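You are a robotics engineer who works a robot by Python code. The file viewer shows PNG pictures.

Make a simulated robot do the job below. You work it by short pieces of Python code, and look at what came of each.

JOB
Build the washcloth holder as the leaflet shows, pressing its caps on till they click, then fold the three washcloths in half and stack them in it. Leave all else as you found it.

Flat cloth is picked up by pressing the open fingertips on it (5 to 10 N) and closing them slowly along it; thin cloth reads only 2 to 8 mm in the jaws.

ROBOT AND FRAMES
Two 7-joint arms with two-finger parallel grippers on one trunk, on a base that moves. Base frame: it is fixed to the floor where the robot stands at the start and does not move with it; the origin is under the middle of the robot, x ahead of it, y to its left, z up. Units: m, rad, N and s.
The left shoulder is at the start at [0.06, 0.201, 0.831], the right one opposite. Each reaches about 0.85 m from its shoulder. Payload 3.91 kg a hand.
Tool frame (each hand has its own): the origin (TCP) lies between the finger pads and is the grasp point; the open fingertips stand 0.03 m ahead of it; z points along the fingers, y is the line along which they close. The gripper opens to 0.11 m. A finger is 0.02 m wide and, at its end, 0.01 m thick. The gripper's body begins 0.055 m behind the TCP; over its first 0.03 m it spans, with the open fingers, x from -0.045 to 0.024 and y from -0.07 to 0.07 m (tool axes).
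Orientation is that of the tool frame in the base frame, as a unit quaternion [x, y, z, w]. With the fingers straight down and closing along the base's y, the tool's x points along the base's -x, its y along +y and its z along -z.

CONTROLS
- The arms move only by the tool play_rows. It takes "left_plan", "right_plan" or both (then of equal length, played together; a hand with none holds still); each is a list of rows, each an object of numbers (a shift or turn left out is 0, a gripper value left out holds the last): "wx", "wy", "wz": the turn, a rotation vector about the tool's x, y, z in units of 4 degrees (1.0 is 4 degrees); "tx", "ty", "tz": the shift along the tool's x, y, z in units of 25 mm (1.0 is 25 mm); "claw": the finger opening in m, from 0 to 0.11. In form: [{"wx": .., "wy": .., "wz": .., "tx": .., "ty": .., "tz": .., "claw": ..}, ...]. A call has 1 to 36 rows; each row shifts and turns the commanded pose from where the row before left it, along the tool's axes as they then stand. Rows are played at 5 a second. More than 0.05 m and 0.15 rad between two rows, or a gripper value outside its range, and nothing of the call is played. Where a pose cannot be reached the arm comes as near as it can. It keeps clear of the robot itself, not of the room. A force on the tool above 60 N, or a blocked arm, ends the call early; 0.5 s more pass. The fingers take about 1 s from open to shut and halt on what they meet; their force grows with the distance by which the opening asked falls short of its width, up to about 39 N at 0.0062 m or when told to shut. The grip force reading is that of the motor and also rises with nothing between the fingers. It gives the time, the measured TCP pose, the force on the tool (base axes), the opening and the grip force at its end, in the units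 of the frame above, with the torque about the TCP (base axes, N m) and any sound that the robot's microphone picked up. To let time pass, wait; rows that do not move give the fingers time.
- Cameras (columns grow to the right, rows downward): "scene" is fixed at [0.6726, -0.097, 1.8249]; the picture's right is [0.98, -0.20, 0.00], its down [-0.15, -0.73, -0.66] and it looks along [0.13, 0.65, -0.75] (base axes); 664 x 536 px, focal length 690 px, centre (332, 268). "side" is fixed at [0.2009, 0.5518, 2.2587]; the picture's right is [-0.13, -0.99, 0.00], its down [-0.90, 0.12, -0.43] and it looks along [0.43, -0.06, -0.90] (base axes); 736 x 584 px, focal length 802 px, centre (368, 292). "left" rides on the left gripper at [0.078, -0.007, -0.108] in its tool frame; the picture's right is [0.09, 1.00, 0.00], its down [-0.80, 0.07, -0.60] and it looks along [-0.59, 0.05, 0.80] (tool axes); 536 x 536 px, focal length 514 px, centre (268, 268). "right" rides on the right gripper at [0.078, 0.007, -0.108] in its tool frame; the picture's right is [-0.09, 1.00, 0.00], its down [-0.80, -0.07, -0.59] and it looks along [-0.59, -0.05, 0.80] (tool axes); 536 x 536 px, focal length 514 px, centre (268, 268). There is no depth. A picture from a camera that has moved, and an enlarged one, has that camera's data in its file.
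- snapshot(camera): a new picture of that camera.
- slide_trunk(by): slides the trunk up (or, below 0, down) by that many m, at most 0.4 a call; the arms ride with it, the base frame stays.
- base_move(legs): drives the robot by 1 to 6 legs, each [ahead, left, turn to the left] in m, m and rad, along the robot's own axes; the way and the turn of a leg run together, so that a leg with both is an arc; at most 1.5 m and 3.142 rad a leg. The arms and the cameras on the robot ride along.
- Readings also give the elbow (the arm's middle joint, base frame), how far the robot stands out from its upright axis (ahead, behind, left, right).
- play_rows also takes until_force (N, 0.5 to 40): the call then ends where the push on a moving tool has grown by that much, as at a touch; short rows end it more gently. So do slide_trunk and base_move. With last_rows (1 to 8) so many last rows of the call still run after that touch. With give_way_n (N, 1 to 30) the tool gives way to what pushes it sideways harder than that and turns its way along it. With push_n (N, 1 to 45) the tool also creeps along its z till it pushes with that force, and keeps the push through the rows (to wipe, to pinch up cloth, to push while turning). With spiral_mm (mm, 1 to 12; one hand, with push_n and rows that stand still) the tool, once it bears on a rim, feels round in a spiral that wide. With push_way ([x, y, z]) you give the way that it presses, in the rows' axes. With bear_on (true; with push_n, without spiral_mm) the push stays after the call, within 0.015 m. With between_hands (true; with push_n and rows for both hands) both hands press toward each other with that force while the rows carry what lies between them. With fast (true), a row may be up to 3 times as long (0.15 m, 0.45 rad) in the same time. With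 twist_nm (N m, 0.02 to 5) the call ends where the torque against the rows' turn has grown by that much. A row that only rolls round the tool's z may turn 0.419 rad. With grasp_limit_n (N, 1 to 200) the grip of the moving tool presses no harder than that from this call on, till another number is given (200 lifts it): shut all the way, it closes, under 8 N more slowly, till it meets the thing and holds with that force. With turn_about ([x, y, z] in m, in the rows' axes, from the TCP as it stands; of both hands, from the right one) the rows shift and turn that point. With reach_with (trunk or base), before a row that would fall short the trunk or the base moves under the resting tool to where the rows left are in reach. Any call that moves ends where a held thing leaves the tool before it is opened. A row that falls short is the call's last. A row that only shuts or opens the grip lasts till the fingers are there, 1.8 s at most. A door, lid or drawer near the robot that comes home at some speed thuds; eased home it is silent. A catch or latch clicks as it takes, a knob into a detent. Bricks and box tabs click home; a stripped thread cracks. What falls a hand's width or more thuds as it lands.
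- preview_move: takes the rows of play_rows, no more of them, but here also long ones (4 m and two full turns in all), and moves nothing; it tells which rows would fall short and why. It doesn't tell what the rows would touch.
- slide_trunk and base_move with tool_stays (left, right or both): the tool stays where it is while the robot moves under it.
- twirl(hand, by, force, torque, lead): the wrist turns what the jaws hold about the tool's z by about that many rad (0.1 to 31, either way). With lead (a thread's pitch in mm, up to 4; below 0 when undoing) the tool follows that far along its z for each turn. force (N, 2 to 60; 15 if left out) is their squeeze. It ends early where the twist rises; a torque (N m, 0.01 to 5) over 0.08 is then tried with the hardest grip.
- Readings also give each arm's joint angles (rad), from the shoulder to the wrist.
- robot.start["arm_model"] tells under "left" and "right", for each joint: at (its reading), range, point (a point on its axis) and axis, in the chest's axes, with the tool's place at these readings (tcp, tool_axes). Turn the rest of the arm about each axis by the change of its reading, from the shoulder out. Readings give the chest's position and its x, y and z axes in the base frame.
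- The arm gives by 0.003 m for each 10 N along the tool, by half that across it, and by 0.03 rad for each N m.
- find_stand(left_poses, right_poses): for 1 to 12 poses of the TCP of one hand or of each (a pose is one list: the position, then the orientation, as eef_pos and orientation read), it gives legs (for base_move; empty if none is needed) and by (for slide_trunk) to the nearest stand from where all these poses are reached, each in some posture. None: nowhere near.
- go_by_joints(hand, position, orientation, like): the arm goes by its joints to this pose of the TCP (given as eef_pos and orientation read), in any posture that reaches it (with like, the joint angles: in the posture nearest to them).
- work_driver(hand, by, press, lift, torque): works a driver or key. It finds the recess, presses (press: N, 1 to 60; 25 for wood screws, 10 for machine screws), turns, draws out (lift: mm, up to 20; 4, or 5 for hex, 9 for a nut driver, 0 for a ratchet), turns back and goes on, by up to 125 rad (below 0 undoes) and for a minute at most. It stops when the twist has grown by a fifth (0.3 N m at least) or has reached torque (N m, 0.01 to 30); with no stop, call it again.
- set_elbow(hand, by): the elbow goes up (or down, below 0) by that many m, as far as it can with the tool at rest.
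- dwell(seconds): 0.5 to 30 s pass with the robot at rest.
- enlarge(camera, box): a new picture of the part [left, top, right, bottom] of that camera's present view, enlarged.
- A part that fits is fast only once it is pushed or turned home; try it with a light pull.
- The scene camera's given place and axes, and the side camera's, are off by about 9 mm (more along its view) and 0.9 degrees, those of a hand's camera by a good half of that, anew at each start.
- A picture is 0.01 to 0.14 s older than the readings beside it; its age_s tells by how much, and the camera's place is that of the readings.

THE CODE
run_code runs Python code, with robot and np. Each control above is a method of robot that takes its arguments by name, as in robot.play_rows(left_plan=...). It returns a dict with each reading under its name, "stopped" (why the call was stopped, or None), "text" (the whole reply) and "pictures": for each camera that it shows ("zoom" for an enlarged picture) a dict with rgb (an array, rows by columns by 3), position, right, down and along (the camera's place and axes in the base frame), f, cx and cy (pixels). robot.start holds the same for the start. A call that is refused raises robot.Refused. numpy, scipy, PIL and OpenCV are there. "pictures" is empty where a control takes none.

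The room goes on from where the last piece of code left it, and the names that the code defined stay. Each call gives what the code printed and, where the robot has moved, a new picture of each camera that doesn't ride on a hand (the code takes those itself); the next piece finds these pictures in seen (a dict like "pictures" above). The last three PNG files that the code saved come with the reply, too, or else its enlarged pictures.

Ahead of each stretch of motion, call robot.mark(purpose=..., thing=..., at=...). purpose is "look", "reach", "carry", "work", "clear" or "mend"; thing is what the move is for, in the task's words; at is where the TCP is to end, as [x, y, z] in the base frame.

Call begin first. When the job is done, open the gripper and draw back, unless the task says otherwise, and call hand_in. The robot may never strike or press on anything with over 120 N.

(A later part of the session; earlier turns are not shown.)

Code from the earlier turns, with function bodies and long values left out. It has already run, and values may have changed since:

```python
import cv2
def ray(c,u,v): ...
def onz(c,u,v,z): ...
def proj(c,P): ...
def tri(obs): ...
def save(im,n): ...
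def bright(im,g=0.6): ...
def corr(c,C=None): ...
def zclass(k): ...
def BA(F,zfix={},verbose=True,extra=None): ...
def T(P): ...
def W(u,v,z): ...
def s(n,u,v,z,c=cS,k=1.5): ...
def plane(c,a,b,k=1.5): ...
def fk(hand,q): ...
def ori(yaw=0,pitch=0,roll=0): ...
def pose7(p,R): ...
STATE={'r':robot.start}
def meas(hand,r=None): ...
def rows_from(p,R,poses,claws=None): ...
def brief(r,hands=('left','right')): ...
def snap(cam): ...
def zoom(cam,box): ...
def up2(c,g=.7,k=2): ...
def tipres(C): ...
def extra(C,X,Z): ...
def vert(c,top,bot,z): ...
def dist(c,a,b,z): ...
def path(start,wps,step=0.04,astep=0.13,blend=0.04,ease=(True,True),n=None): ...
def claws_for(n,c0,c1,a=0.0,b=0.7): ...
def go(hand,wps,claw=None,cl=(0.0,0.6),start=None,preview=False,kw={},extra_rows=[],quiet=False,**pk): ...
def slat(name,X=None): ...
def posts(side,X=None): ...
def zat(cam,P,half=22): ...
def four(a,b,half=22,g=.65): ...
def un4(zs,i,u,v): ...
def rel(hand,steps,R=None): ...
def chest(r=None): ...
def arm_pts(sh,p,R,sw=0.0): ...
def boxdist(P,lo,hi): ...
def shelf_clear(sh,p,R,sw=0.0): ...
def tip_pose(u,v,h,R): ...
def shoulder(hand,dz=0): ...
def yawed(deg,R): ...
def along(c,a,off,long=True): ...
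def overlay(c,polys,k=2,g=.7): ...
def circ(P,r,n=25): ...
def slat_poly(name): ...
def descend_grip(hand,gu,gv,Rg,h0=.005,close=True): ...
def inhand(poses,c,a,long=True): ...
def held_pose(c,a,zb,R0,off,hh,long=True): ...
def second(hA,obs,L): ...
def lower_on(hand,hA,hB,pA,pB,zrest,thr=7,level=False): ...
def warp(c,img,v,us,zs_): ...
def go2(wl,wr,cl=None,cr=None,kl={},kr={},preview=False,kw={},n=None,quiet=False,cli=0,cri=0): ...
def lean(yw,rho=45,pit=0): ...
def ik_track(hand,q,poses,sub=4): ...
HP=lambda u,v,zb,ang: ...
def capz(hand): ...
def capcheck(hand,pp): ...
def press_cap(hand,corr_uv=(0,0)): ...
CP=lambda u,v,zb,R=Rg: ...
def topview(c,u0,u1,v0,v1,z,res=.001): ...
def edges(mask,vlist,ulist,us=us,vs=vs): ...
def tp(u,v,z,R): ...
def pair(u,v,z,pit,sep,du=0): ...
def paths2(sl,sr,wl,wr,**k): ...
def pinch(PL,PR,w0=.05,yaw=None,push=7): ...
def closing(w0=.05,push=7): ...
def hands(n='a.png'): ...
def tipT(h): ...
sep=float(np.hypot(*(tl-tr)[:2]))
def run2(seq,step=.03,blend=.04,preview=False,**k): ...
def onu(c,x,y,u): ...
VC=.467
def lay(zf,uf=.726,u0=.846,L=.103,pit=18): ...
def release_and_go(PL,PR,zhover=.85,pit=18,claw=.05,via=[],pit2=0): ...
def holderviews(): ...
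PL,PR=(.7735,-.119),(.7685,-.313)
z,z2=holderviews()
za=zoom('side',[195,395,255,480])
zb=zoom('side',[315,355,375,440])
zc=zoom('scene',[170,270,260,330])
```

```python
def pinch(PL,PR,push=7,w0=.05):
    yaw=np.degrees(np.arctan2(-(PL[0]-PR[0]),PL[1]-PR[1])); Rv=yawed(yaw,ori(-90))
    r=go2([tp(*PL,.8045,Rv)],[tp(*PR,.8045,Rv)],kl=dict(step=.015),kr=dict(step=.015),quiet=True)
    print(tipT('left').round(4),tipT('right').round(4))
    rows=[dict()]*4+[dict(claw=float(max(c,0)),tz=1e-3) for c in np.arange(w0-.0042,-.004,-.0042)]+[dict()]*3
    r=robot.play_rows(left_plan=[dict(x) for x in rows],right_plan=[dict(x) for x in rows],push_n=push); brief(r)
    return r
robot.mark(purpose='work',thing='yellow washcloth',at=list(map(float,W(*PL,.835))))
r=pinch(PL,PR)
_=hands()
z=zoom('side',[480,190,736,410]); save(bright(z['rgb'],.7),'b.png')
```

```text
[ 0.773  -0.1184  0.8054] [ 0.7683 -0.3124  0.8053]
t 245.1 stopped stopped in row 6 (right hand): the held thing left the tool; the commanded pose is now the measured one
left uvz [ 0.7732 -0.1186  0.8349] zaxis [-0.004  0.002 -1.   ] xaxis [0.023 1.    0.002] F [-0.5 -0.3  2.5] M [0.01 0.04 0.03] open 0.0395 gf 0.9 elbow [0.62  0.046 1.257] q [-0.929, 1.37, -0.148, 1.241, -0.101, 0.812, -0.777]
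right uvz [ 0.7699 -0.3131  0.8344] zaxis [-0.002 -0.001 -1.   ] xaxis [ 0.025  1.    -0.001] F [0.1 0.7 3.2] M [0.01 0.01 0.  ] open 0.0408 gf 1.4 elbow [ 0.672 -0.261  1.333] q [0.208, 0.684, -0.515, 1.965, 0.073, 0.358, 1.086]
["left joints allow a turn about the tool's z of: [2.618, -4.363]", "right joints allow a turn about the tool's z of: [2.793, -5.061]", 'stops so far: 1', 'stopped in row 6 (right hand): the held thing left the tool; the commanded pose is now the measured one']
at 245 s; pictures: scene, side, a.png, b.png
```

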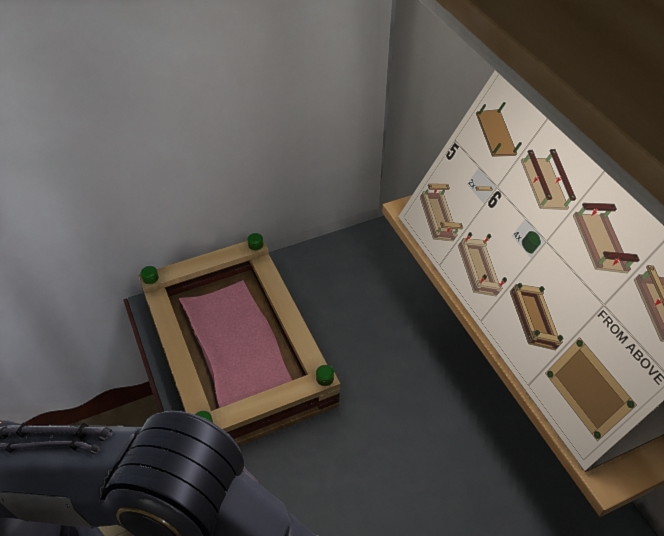

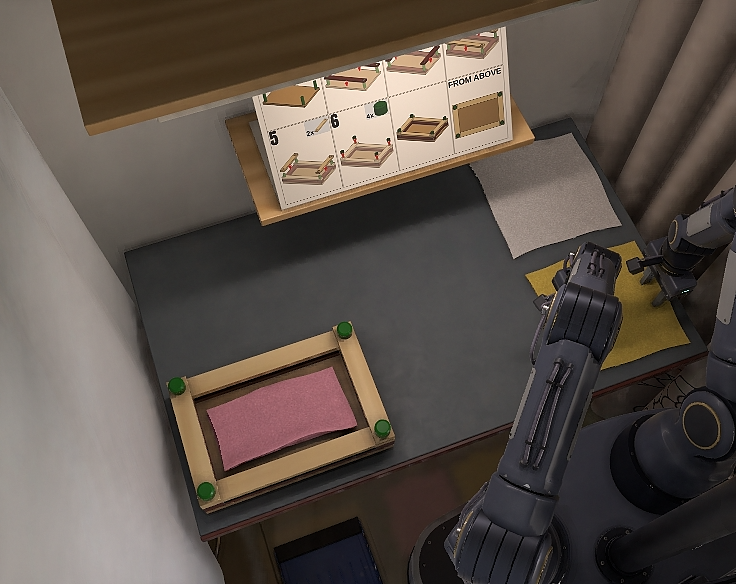

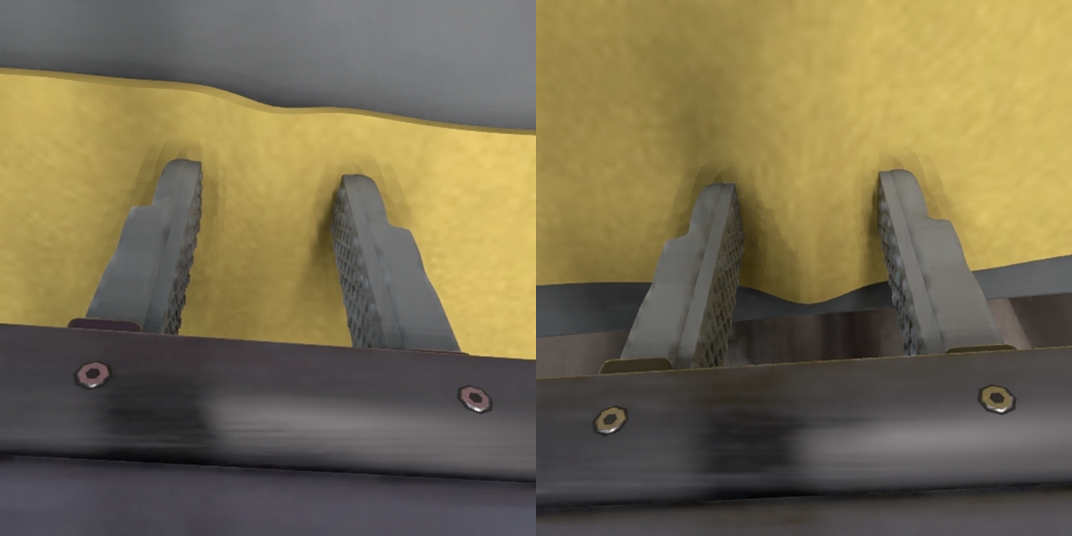

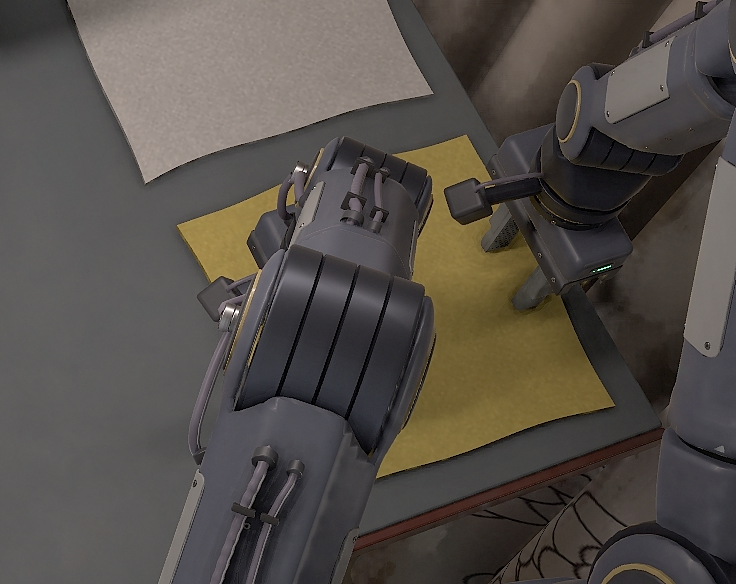

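```python
def closing(w0=.05,push=7,pre=0):
    rows=[dict()]*pre+[dict(claw=float(max(c,0))) for c in np.arange(w0-.007,-.0065,-.007)]+[dict(claw=0.0),dict()]
    r=robot.play_rows(left_plan=[dict(x) for x in rows],right_plan=[dict(x) for x in rows],push_n=push); brief(r); return r
r=robot.play_rows(left_plan=[dict()]*3,right_plan=[dict()]*3,push_n=7); brief(r)
r=closing(.04)
_=hands()
z=zoom('side',[480,190,736,410]); save(bright(z['rgb'],.7),'b.png')
```

```text
t 245.9 stopped None
left uvz [ 0.7746 -0.1198  0.8333] zaxis [-0.005  0.003 -1.   ] xaxis [0.023 1.    0.003] F [ 0.8 -0.2  5.5] M [ 0.09 -0.01 -0.01] open 0.041 gf 2.9 elbow [0.617 0.046 1.253] q [-0.929, 1.375, -0.15, 1.234, -0.101, 0.813, -0.777]
right uvz [ 0.7701 -0.3132  0.8339] zaxis [-0.002 -0.001 -1.   ] xaxis [ 0.025  1.    -0.001] F [-1.1  1.2  5.1] M [ 0.01 -0.04  0.  ] open 0.0406 gf 2.7 elbow [ 0.674 -0.257  1.331] q [0.211, 0.686, -0.511, 1.962, 0.075, 0.358, 1.084]
["left joints allow a turn about the tool's z of: [2.618, -4.363]", "right joints allow a turn about the tool's z of: [2.793, -5.061]", 'stops so far: 1']
t 247.3 stopped stopped in row 2 (left hand): the held thing left the tool; the commanded pose is now the measured one
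left uvz [ 0.7736 -0.1202  0.8348] zaxis [-0.007  0.005 -1.   ] xaxis [0.023 1.    0.005] F [ 1.1 -0.2  1.7] M [ 0.02 -0.   -0.01] open 0.0254 gf 0.0 elbow [0.617 0.046 1.253] q [-0.93, 1.374, -0.148, 1.234, -0.103, 0.817, -0.775]
right uvz [ 0.7703 -0.3136  0.8332] zaxis [ 0.002  0.001 -1.   ] xaxis [0.025 1.    0.001] F [-0.7  0.7  2.2] M [ 0.01 -0.02  0.  ] open 0.0244 gf 0.1 elbow [ 0.673 -0.258  1.334] q [0.213, 0.682, -0.51, 1.963, 0.075, 0.358, 1.08]
["left joints allow a turn about the tool's z of: [2.618, -4.363]", "right joints allow a turn about the tool's z of: [2.793, -5.061]", 'stops so far: 1', 'stopped in row 2 (left hand): the held thing left the tool; the commanded pose is now the measured one']
at 247 s; pictures: scene, side, a.png, b.png
```

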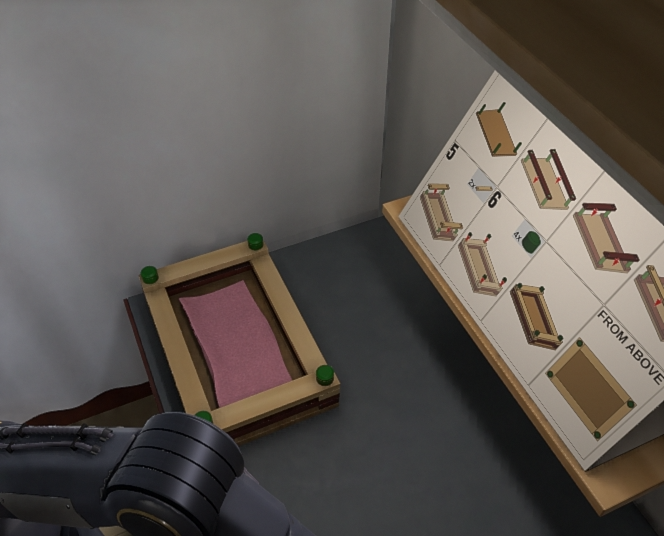

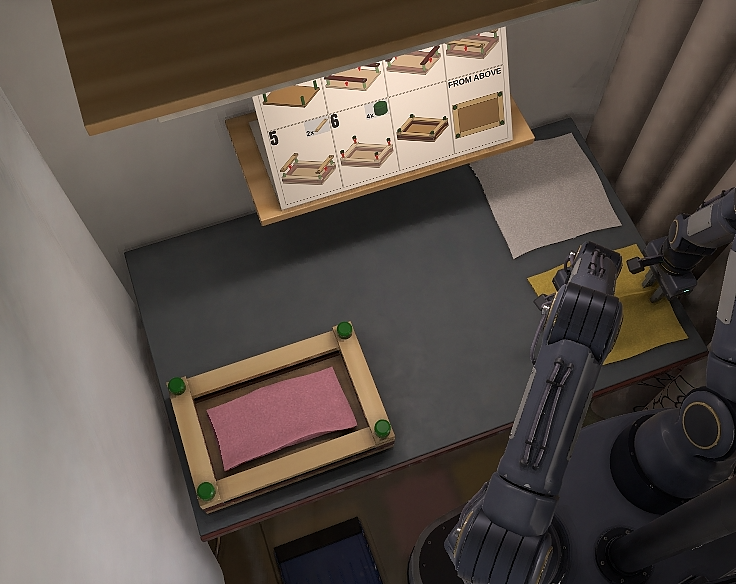

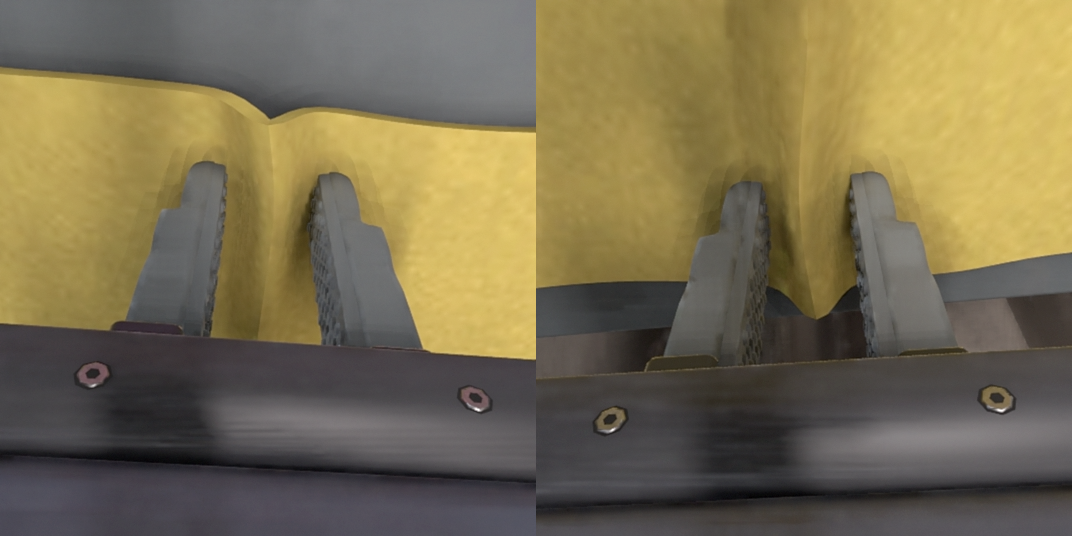

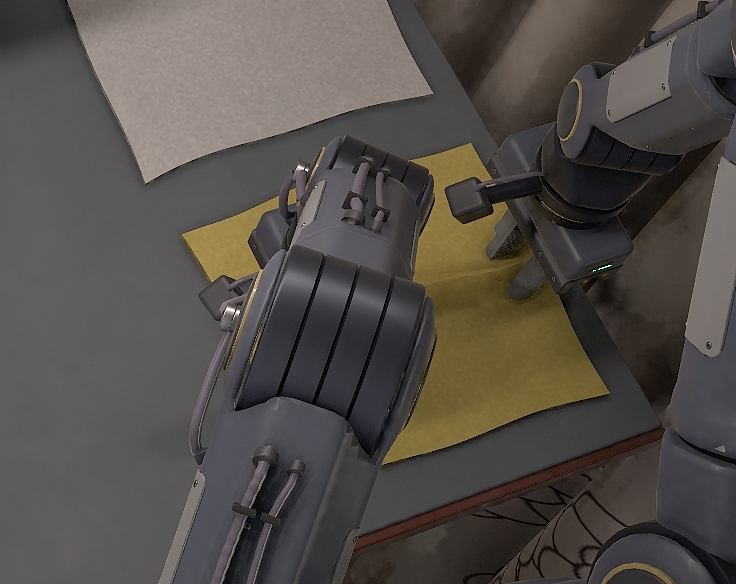

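```python
rows=[dict(),dict(claw=0.0),dict()]
r=robot.play_rows(left_plan=[dict(x) for x in rows],right_plan=[dict(x) for x in rows],push_n=6); brief(r)
_=hands()
```

```text
t 252.8 stopped None
left uvz [ 0.7741 -0.1209  0.834 ] zaxis [-0.005  0.006 -1.   ] xaxis [0.023 1.    0.006] F [-0.8 -0.8  6.4] M [-0.01  0.03 -0.01] open 0.0074 gf 5.0 elbow [0.619 0.046 1.253] q [-0.929, 1.379, -0.147, 1.225, -0.103, 0.822, -0.775]
right uvz [ 0.7702 -0.3139  0.8327] zaxis [ 0.004  0.005 -1.   ] xaxis [0.027 1.    0.005] F [-0.4  0.7  5.1] M [-0.02 -0.03  0.02] open 0.0046 gf 39.0 elbow [ 0.672 -0.259  1.332] q [0.22, 0.684, -0.504, 1.962, 0.079, 0.356, 1.079]
["left joints allow a turn about the tool's z of: [2.618, -4.363]", "right joints allow a turn about the tool's z of: [2.793, -5.061]", 'stops so far: 1']
at 253 s; pictures: scene, side, a.png
```

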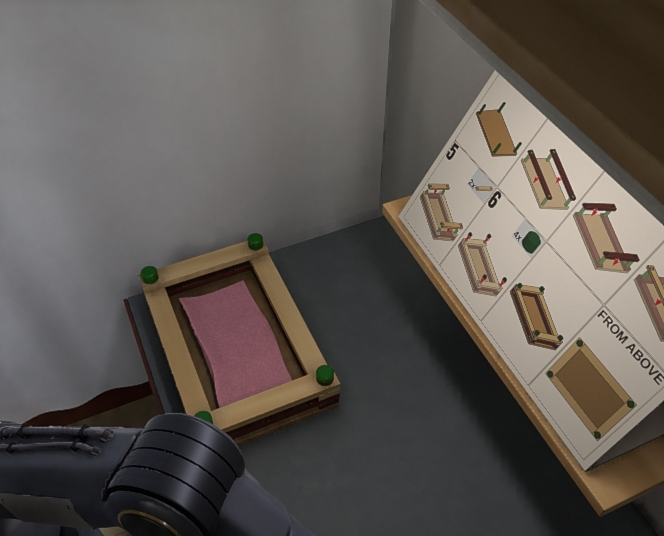

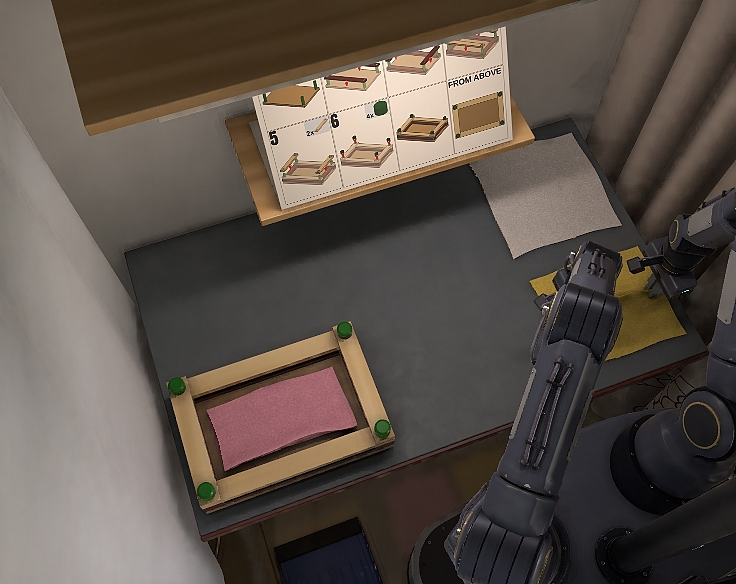

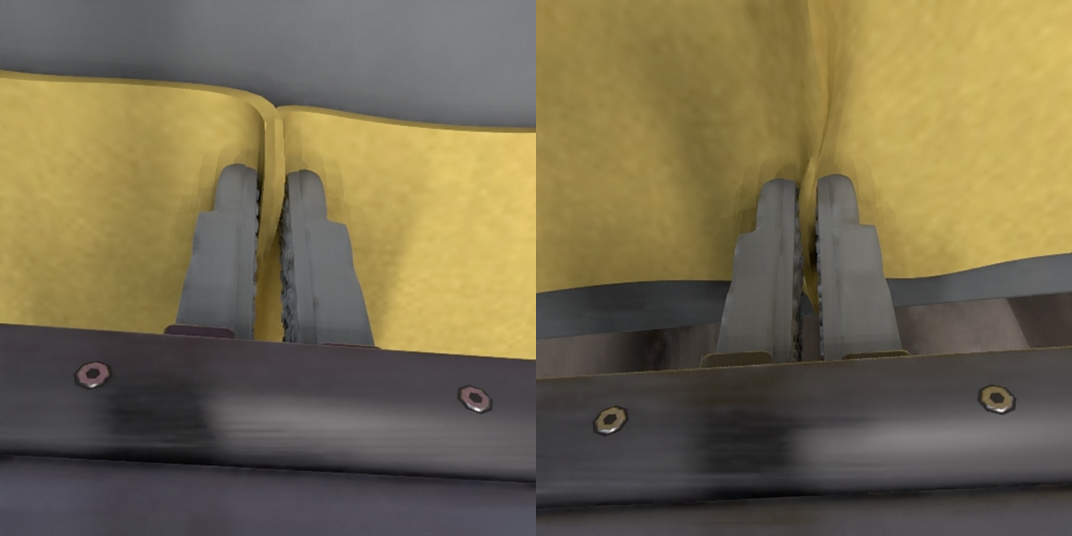

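```python
tl,tr=tipT('left'),tipT('right'); sep=float(np.hypot(*(tl-tr)[:2])); mid=(tl+tr)/2; print(sep,mid)
VC=.467+.002
robot.mark(purpose='work',thing='yellow washcloth',at=list(map(float,W(mid[0],mid[1]+sep/2,.98))))
r=run2([pair(mid[0],mid[1]+.002,.90,0,sep,du=(tl-tr)[0]),pair(mid[0],mid[1]+.02,.96,3,sep)],step=.024)
_=hands()
assert r['left_opening']>.003 and r['right_opening']>.003
robot.mark(purpose='carry',thing='yellow washcloth',at=list(map(float,W(.72,VC+sep/2,.875))))
r=run2([pair(.775,.10,1.0,8,sep),pair(.79,VC-.005,1.0,18,sep),pair(.82,VC,.948,18,sep)],step=.034,blend=.04)
_=hands(); z,z2=holderviews()
```

```text
0.19302394585331786 [ 0.7721543  -0.2172286   0.80335078]
t 255.6 stopped None
left uvz [ 0.7687 -0.0992  0.9883] zaxis [ 0.053  0.001 -0.999] xaxis [0.003 1.    0.001] F [ 0.5 -0.9 -0.3] M [-0.02  0.07 -0.06] open 0.0046 gf 39.0 elbow [0.571 0.098 1.348] q [-0.993, 1.03, -0.159, 1.344, -0.14, 1.014, -0.742]
right uvz [ 0.7707 -0.2928  0.988 ] zaxis [ 0.052 -0.001 -0.999] xaxis [-0.004  1.    -0.002] F [0.3 0.4 0.4] M [ 0.04  0.04 -0.07] open 0.0045 gf 38.9 elbow [ 0.544 -0.24   1.415] q [-0.223, 0.26, -0.756, 2.004, -0.168, 0.731, 1.318]
["left joints allow a turn about the tool's z of: [2.618, -4.363]", "right joints allow a turn about the tool's z of: [2.443, -4.538]", 'stops so far: 1']
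t 261.9 stopped None
left uvz [0.8103 0.5642 0.9729] zaxis [ 0.309 -0.003 -0.951] xaxis [-0.002  1.    -0.003] F [-0.7 -0.4 -0.8] M [-0.01  0.09  0.03] open 0.0045 gf 39.1 elbow [0.536 0.419 1.352] q [0.332, 0.564, -0.286, 1.461, 0.103, 0.716, -2.372]
right uvz [0.812  0.3726 0.9748] zaxis [ 0.31  -0.005 -0.951] xaxis [ 0.003  1.    -0.004] F [-0.3  0.1  0.7] M [ 0.03  0.14 -0.01] open 0.0043 gf 38.7 elbow [0.574 0.121 1.242] q [-1.049, 1.436, -0.45, 0.686, -0.04, 1.173, 2.632]
["left joints allow a turn about the tool's z of: [1.222, -5.236]", "right joints allow a turn about the tool's z of: [0.524, -5.934]", 'stops so far: 1']
at 263 s; pictures: scene, side, a.png, b.png, c.png
```

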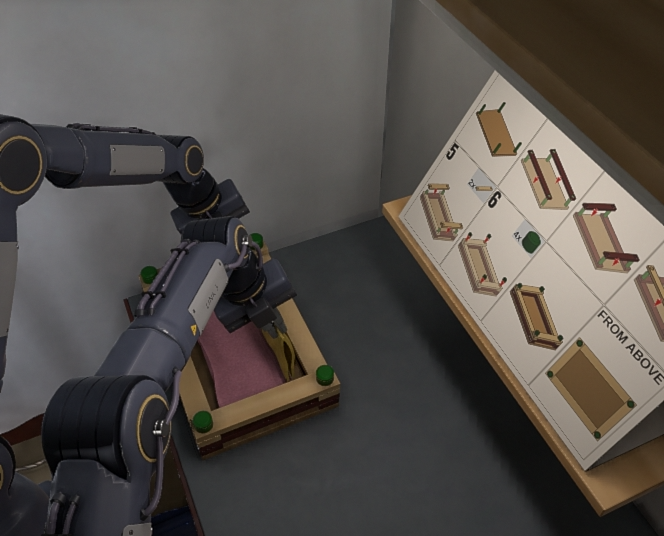

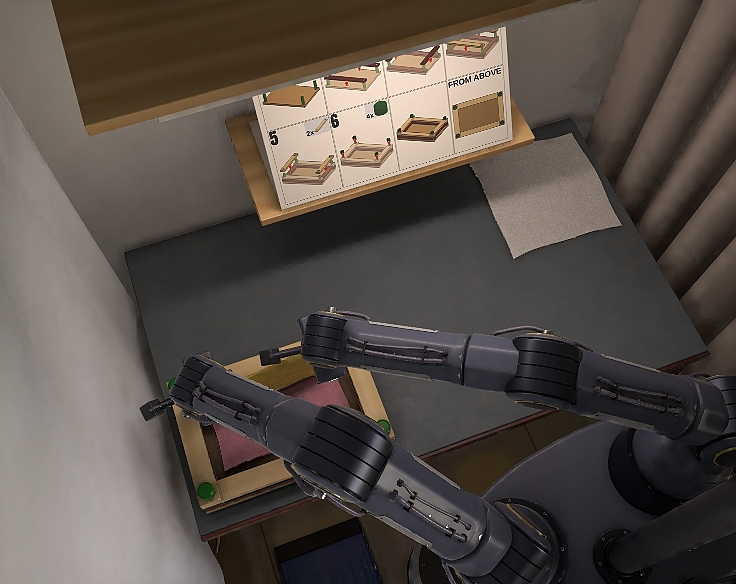

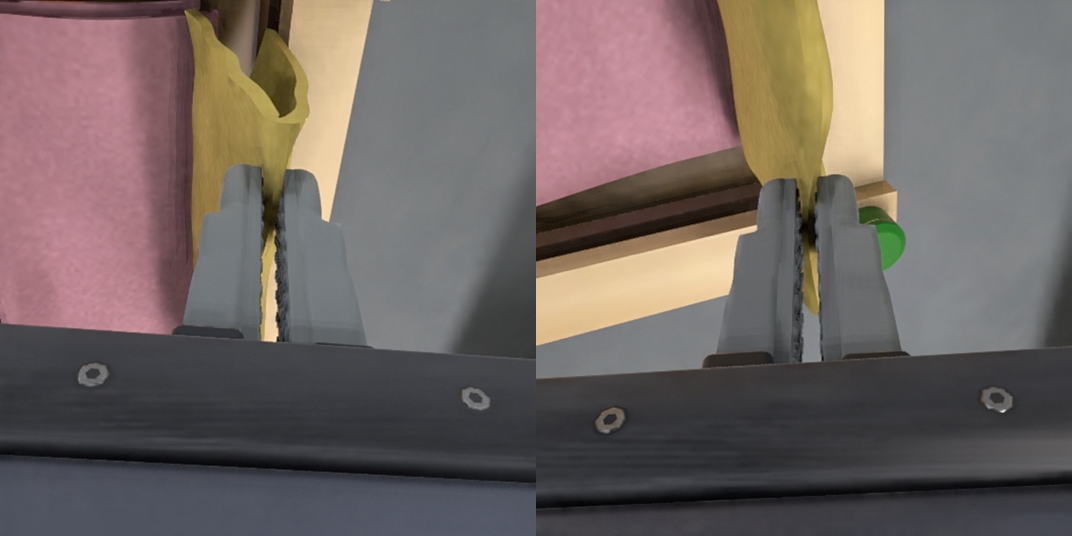

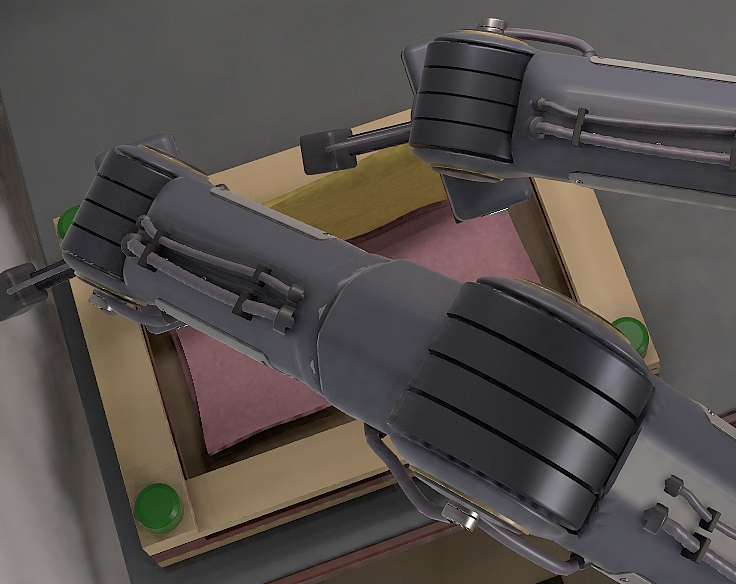

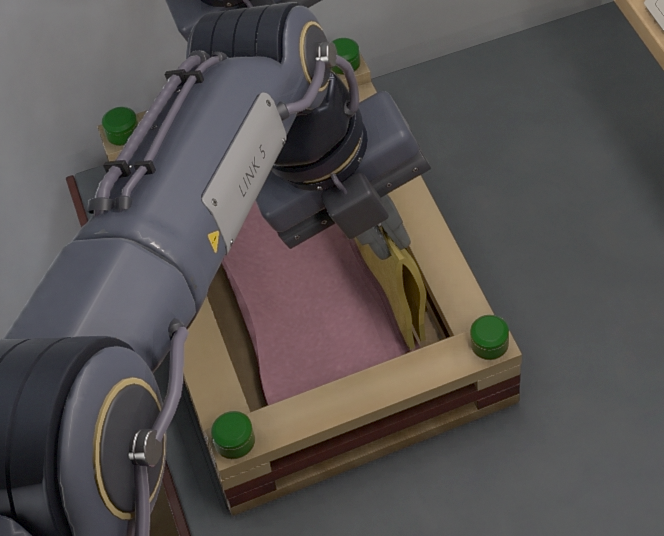

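```python
a_,b_=_
for n,c_,xy in (('L near',a_,(187,11)),('L far',a_,(270,30)),('L near mid',a_,(193,260)),('R near',b_,(742-536,140)),('R near',b_,(726-536,30)),('scene near',z2,(412,350)),('scene far',z2,(422,346)),('side near',z,(350,238)),('side near',z,(445,200))):
    print(n,[T(onz(corr(c_),*xy,zz))[:2].round(3) for zz in (.83,.84,.85)])
print(tipT('left'),tipT('right'))
```

```text
L near [array([0.815, 0.595]), array([0.813, 0.597]), array([0.811, 0.599])]
L far [array([0.854, 0.589]), array([0.85 , 0.591]), array([0.847, 0.593])]
L near mid [array([0.819, 0.461]), array([0.816, 0.468]), array([0.814, 0.476])]
R near [array([0.821, 0.349]), array([0.819, 0.353]), array([0.818, 0.357])]
R near [array([0.822, 0.401]), array([0.82 , 0.403]), array([0.819, 0.405])]
scene near [array([0.823, 0.351]), array([0.821, 0.345]), array([0.819, 0.339])]
scene far [array([0.832, 0.351]), array([0.83 , 0.345]), array([0.828, 0.339])]
side near [array([0.82 , 0.457]), array([0.817, 0.457]), array([0.813, 0.457])]
side near [array([0.825, 0.385]), array([0.821, 0.386]), array([0.817, 0.387])]
[0.81957869 0.56416198 0.94436715] [0.82127584 0.37246974 0.94627742]
at 263 s; pictures: none, as the robot has not moved
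```

```python
def lay(zf,uf=.726,u0=.833,ue=.831,L=.103,pit=18,hf=.017):
    seq=[pair(u0,VC,zf+L+.006,pit,sep),pair(u0-.002,VC,zf+L-.001,pit,sep)]
    for ang,rad in ((12,.100),(30,.098),(50,.098),(68,.102)):
        seq.append(pair(ue-rad*np.sin(np.radians(ang)),VC,zf+rad*np.cos(np.radians(ang)),pit,sep))
    seq.append(pair(uf,VC,zf+hf,pit,sep))
    return seq
r=run2(lay(.8285),step=.014,blend=.008)
_=hands(); z,z2=holderviews()
# the grey cloth's outline
G_=snap('side'); tv,us,vs=topview(G_,.85,1.23,-.38,0.0,.8035); g=cv2.GaussianBlur(tv,(0,0),1).astype(int)
print('grey'); mg=edges((g[...,0]>75)&(g[...,0]-g[...,2]<30)&(g[...,0]-g[...,2]>4)&(vs[None,:]>-.358)&(us[:,None]<1.2),[-.1,-.12,-.16,-.21,-.26,-.3,-.325],[.95,1.0,1.06,1.12,1.17],us,vs)
```

```text
t 266.1 stopped None
left uvz [0.7144 0.5658 0.8727] zaxis [ 0.311 -0.006 -0.95 ] xaxis [-0.001  1.    -0.006] F [ 1.2 -0.6 -0.5] M [-0.07 -0.04  0.  ] open 0.0044 gf 39.1 elbow [0.51  0.459 1.327] q [0.621, 0.588, -0.155, 1.751, 0.22, 0.387, -2.686]
right uvz [0.7167 0.3719 0.8726] zaxis [ 0.312 -0.001 -0.95 ] xaxis [ 0.002  1.    -0.   ] F [0.3 2.5 0.8] M [ 0.02  0.05 -0.01] open 0.0043 gf 39.0 elbow [0.523 0.142 1.237] q [-1.22, 1.482, -0.41, 1.021, -0.058, 0.873, 2.838]
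["left joints allow a turn about the tool's z of: [1.396, -5.061]", "right joints allow a turn about the tool's z of: [0.349, -6.283]", 'stops so far: 1']
grey
 v -0.1 u 0.938 1.185 mid 1.0615
 v -0.12 u 0.941 1.185 mid 1.063
 v -0.16 u 0.942 1.185 mid 1.0635
 v -0.21 u 0.94 1.185 mid 1.0625
 v -0.26 u 0.94 1.19 mid 1.065
 v -0.3 u 0.937 1.184 mid 1.0605
 v -0.325 u 0.933 1.184 mid 1.0585
 u 0.95 v -0.336 -0.086 mid -0.211
 u 1.0 v -0.339 -0.088 mid -0.2135
 u 1.06 v -0.346 -0.091 mid -0.2185
 u 1.12 v -0.345 -0.097 mid -0.221
 u 1.17 v -0.342 -0.094 mid -0.218
at 266 s; pictures: scene, side, a.png, b.png, c.png
```

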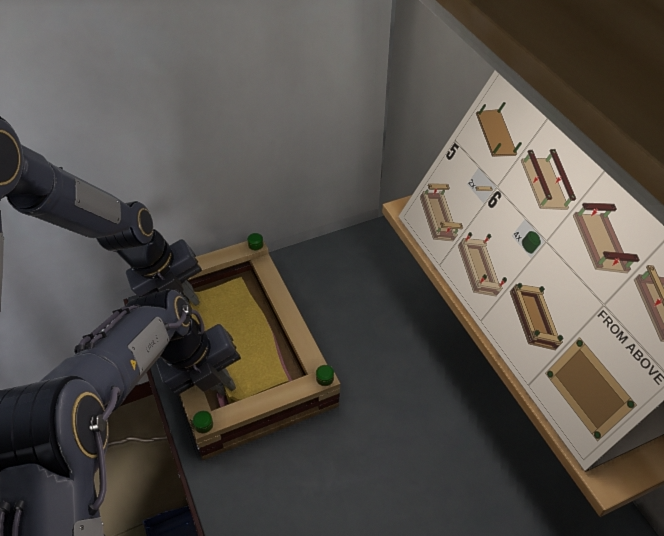

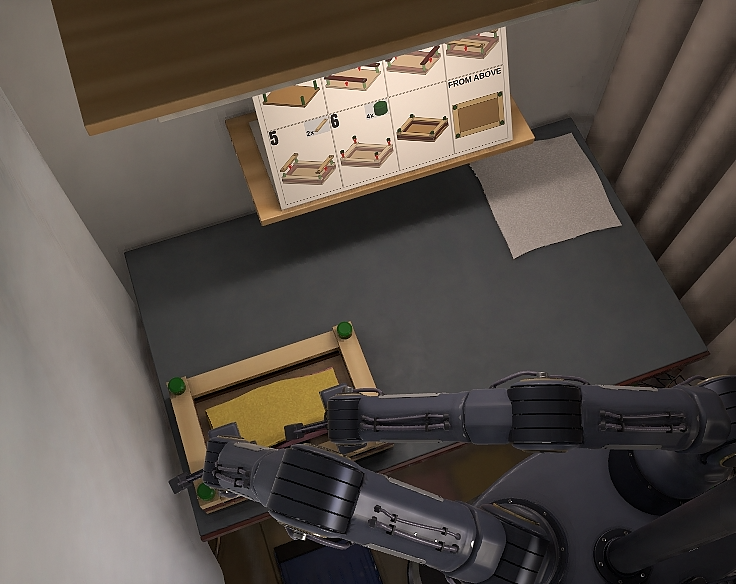

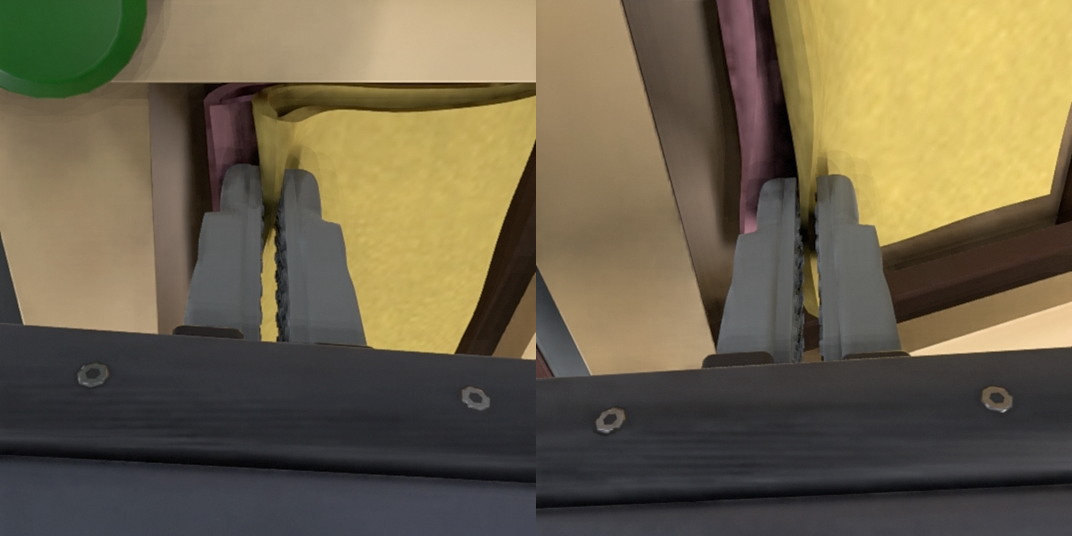

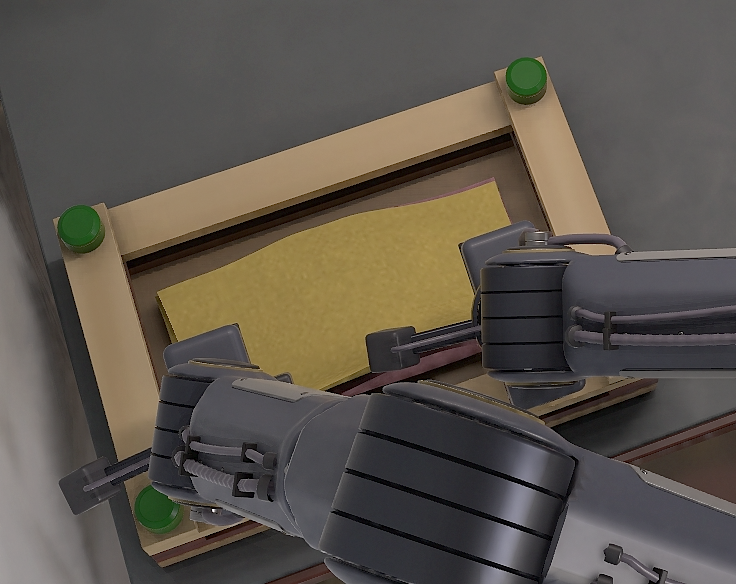

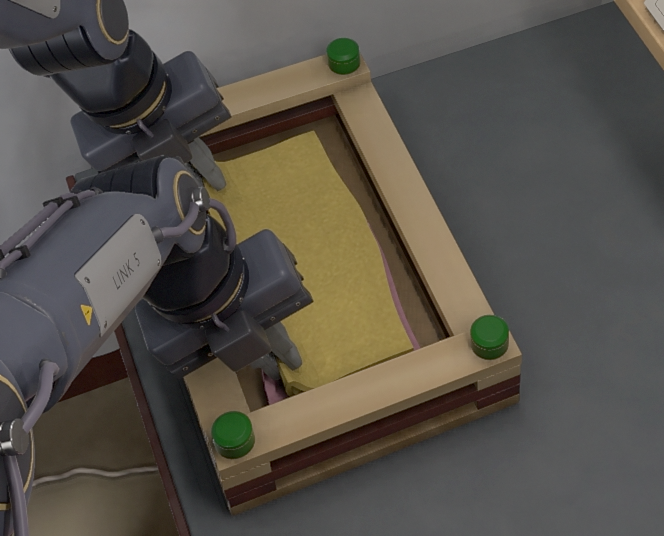

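```python
DL_,DR_=(.975,-.117),(.972,-.308)
robot.mark(purpose='reach',thing='grey washcloth',at=list(map(float,W(*DL_,.837))))
r=release_and_go(DL_,DR_,zhover=.825,claw=.002,pit2=22)
print(shelf_clear(shoulder('left'),*meas('left')),shelf_clear(shoulder('right'),*meas('right')))
_=hands(); z,z2=holderviews()
```

```text
25 every row is in reach
t 272.9 stopped None
left uvz [ 0.9656 -0.117   0.8508] zaxis [ 0.372  0.001 -0.928] xaxis [0.013 1.    0.006] F [0.1 0.2 0.4] M [ 0.03 -0.02  0.03] open 0.0 gf 27.8 elbow [0.641 0.03  1.172] q [-0.85, 1.621, -0.449, 0.658, -0.033, 0.824, -0.892]
right uvz [ 0.9629 -0.3066  0.8568] zaxis [ 0.381 -0.001 -0.925] xaxis [0.01  1.    0.003] F [-0.9 -0.5 -0.1] M [-0.03  0.02  0.  ] open 0.0 gf 27.3 elbow [ 0.691 -0.291  1.295] q [0.377, 0.792, -0.155, 1.562, -0.209, 0.265, 1.386]
["left joints allow a turn about the tool's z of: [2.269, -4.189]", "right joints allow a turn about the tool's z of: [2.618, -5.061]", 'stops so far: 1']
(0.616, 0.093) (0.464, 0.188)
at 273 s; pictures: scene, side, a.png, b.png, c.png
```

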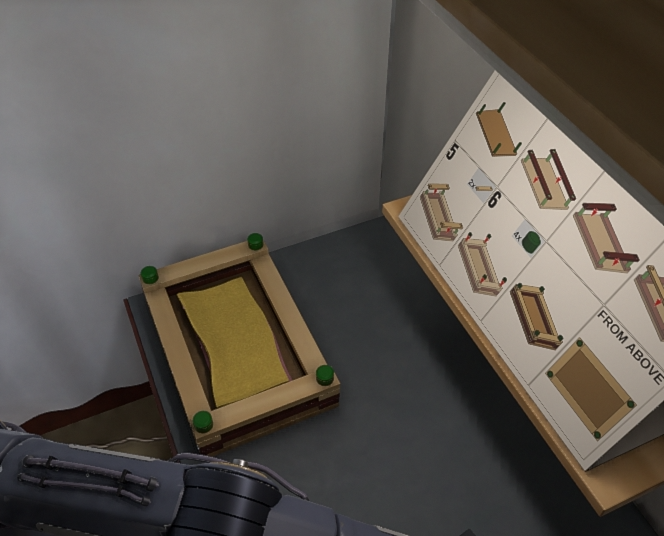

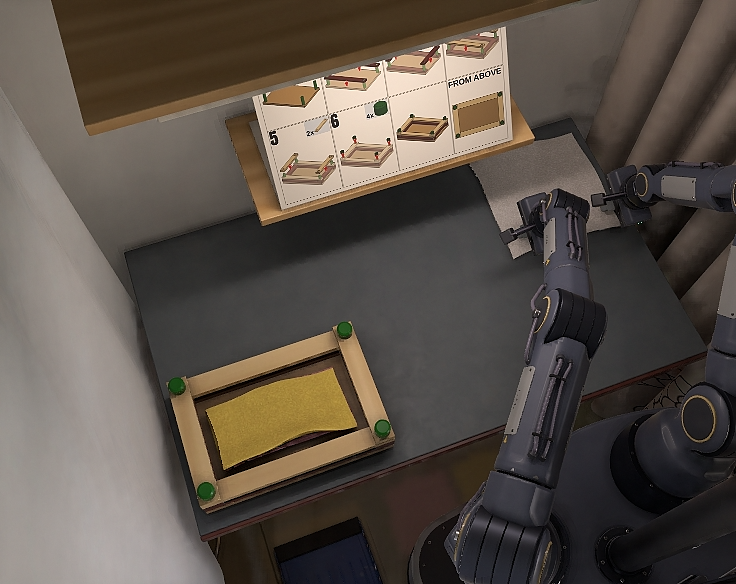

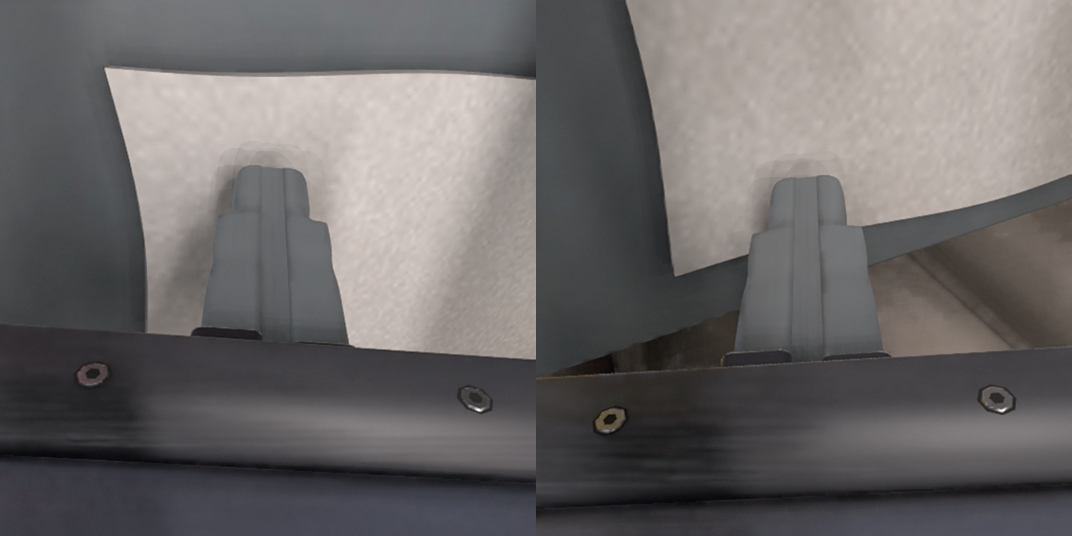

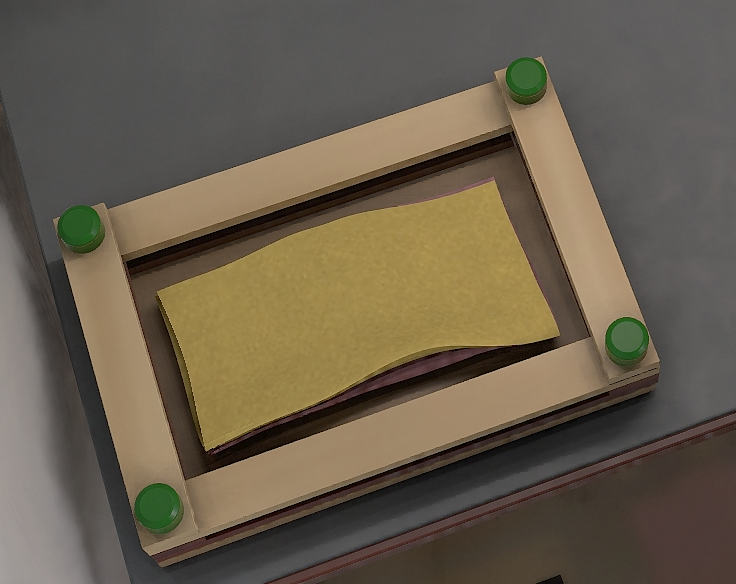

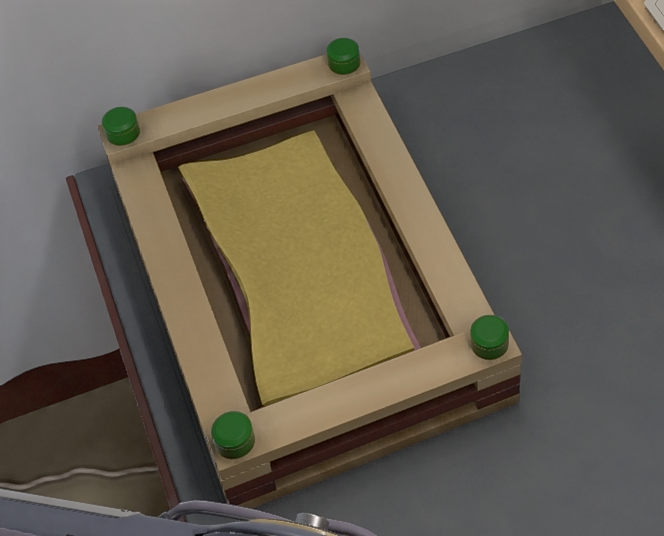

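```python
print(tipT('left'), tipT('right'))
hands()
```

```text
[ 0.97677599 -0.11693993  0.82295139] [ 0.97434838 -0.30662671  0.82906399]
at 273 s; pictures: a.png
```

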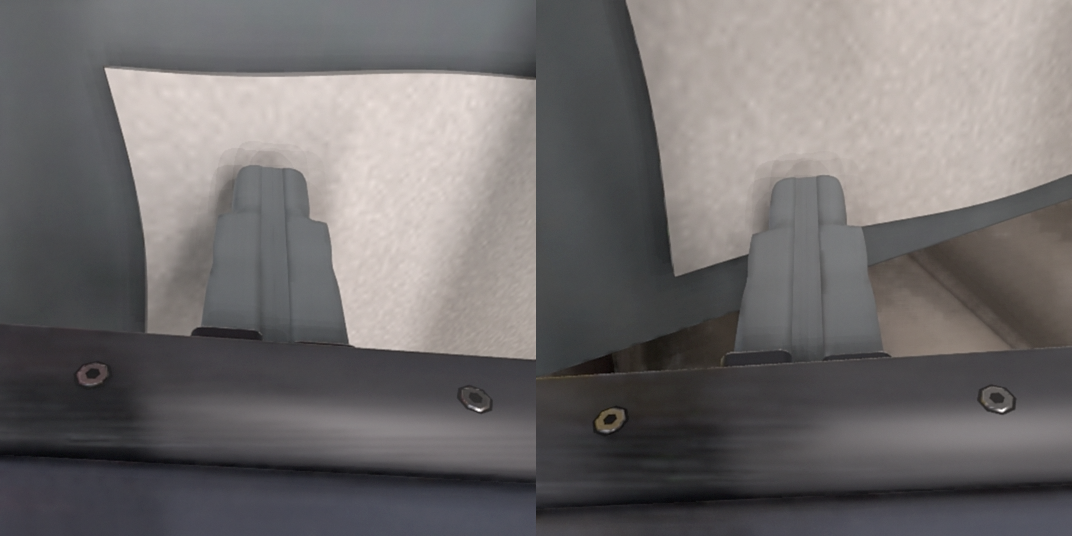

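```python
s=robot.snapshot(camera='side')['pictures']['side']; c=robot.snapshot(camera='scene')['pictures']['scene']
from PIL import Image
Image.fromarray(s['rgb']).save('b.png'); Image.fromarray(c['rgb']).save('c.png')
```

```text
at 273 s; pictures: b.png, c.png
```

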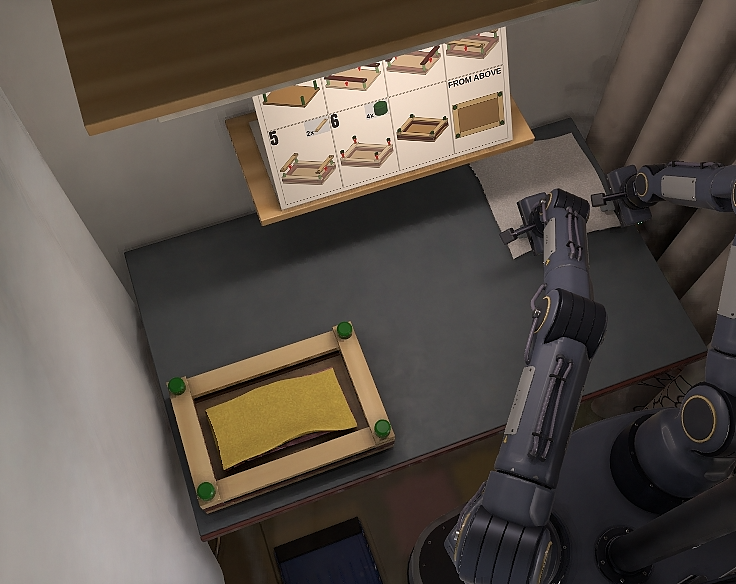

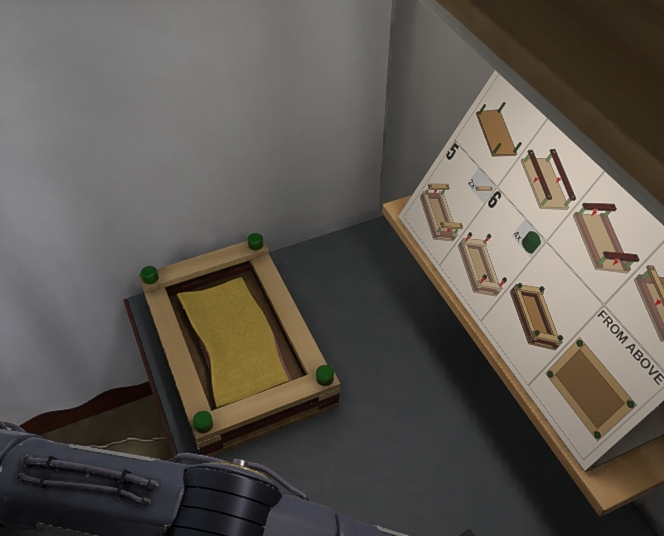

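```python
Rd=ori(-90,22)
robot.mark(purpose='reach',thing='grey washcloth',at=[float(x) for x in tp(.975,-.117,.809,Rd)[0]])
r=go2([tp(.975,-.117,.8092,Rd)],[tp(.972,-.308,.8092,Rd)],kl=dict(step=.012),kr=dict(step=.012))
print(tipT('left'),tipT('right'))
d=np.array([-.19,.04,0]); w=np.array([0,0,.3,.6,.9,1,1,1,1,1,1,1,.8,.5,.25]); w=w/w.sum()
L=rel('left',[d*x for x in w]); Rr=rel('right',[d*x for x in w])
print(robot.preview_move(left_plan=L,right_plan=Rr)['text'])
```

```text
t 274.3 stopped None
left uvz [ 0.9641 -0.1168  0.8371] zaxis [ 0.377 -0.    -0.926] xaxis [0.005 1.    0.001] F [ 0.4  0.9 -0.2] M [-0.01  0.   -0.02] open 0.0 gf 27.2 elbow [0.644 0.032 1.169] q [-0.85, 1.642, -0.452, 0.667, -0.037, 0.792, -0.871]
right uvz [ 0.9601 -0.3066  0.8372] zaxis [ 0.378 -0.003 -0.926] xaxis [-0.001  1.    -0.004] F [-1.   0.1  0.8] M [ 0.03  0.05 -0.02] open 0.0 gf 26.6 elbow [ 0.698 -0.289  1.283] q [0.389, 0.836, -0.157, 1.552, -0.213, 0.234, 1.372]
["left joints allow a turn about the tool's z of: [2.269, -4.189]", "right joints allow a turn about the tool's z of: [2.618, -5.061]", 'stops so far: 1']
[ 0.97542314 -0.11686147  0.80931388] [ 0.97139179 -0.3066869   0.80942597]
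every row is in reach
at 274 s; pictures: scene, side
```

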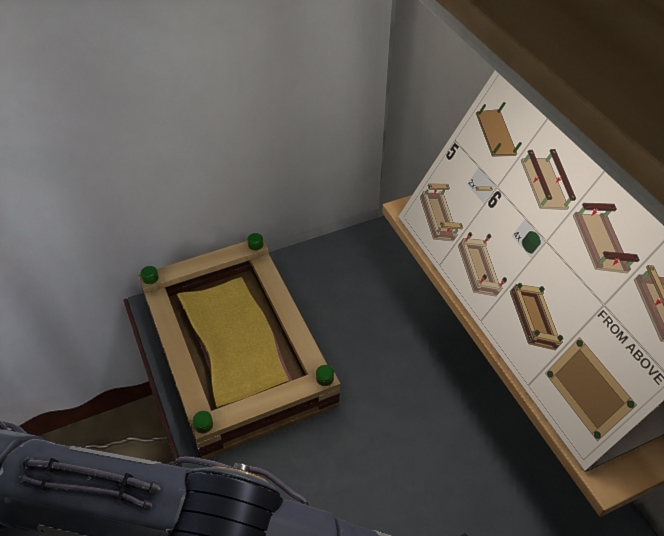

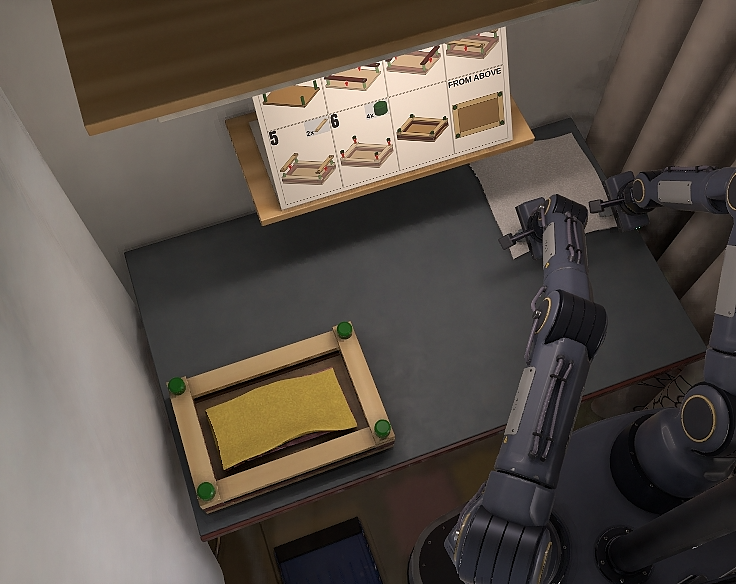

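```python
robot.mark(purpose='work',thing='grey washcloth (draw it into reach)',at=[float(x) for x in tp(.785,-.077,.808,Rd)[0]])
pw=[float(x) for x in Rd.T@np.array([0,0,-1.])]
r=robot.play_rows(left_plan=L,right_plan=Rr,push_n=5,push_way=pw); brief(r)
print(tipT('left'),tipT('right'))
hands()
```

```text
t 277.8 stopped None
left uvz [ 0.7767 -0.0776  0.8342] zaxis [ 0.387 -0.004 -0.922] xaxis [ 0.005  1.    -0.003] F [ 4.3 -1.   6.1] M [-0.03 -0.18  0.  ] open 0.0 gf 26.9 elbow [ 0.531 -0.008  1.285] q [-1.243, 1.34, -0.483, 1.627, -0.03, 0.271, -0.653]
right uvz [ 0.7713 -0.2675  0.8339] zaxis [ 0.387 -0.006 -0.922] xaxis [ 0.002  1.    -0.006] F [ 4.3 -1.1  5. ] M [-0.03 -0.15  0.  ] open 0.0 gf 27.0 elbow [ 0.656 -0.287  1.336] q [0.351, 0.637, -0.304, 2.26, -0.199, -0.295, 1.304]
["left joints allow a turn about the tool's z of: [3.316, -2.967]", "right joints allow a turn about the tool's z of: [4.189, -3.316]", 'stops so far: 1']
[ 0.78827581 -0.07777627  0.80654338] [ 0.78293866 -0.26770299  0.80623599]
at 278 s; pictures: scene, side, a.png
```

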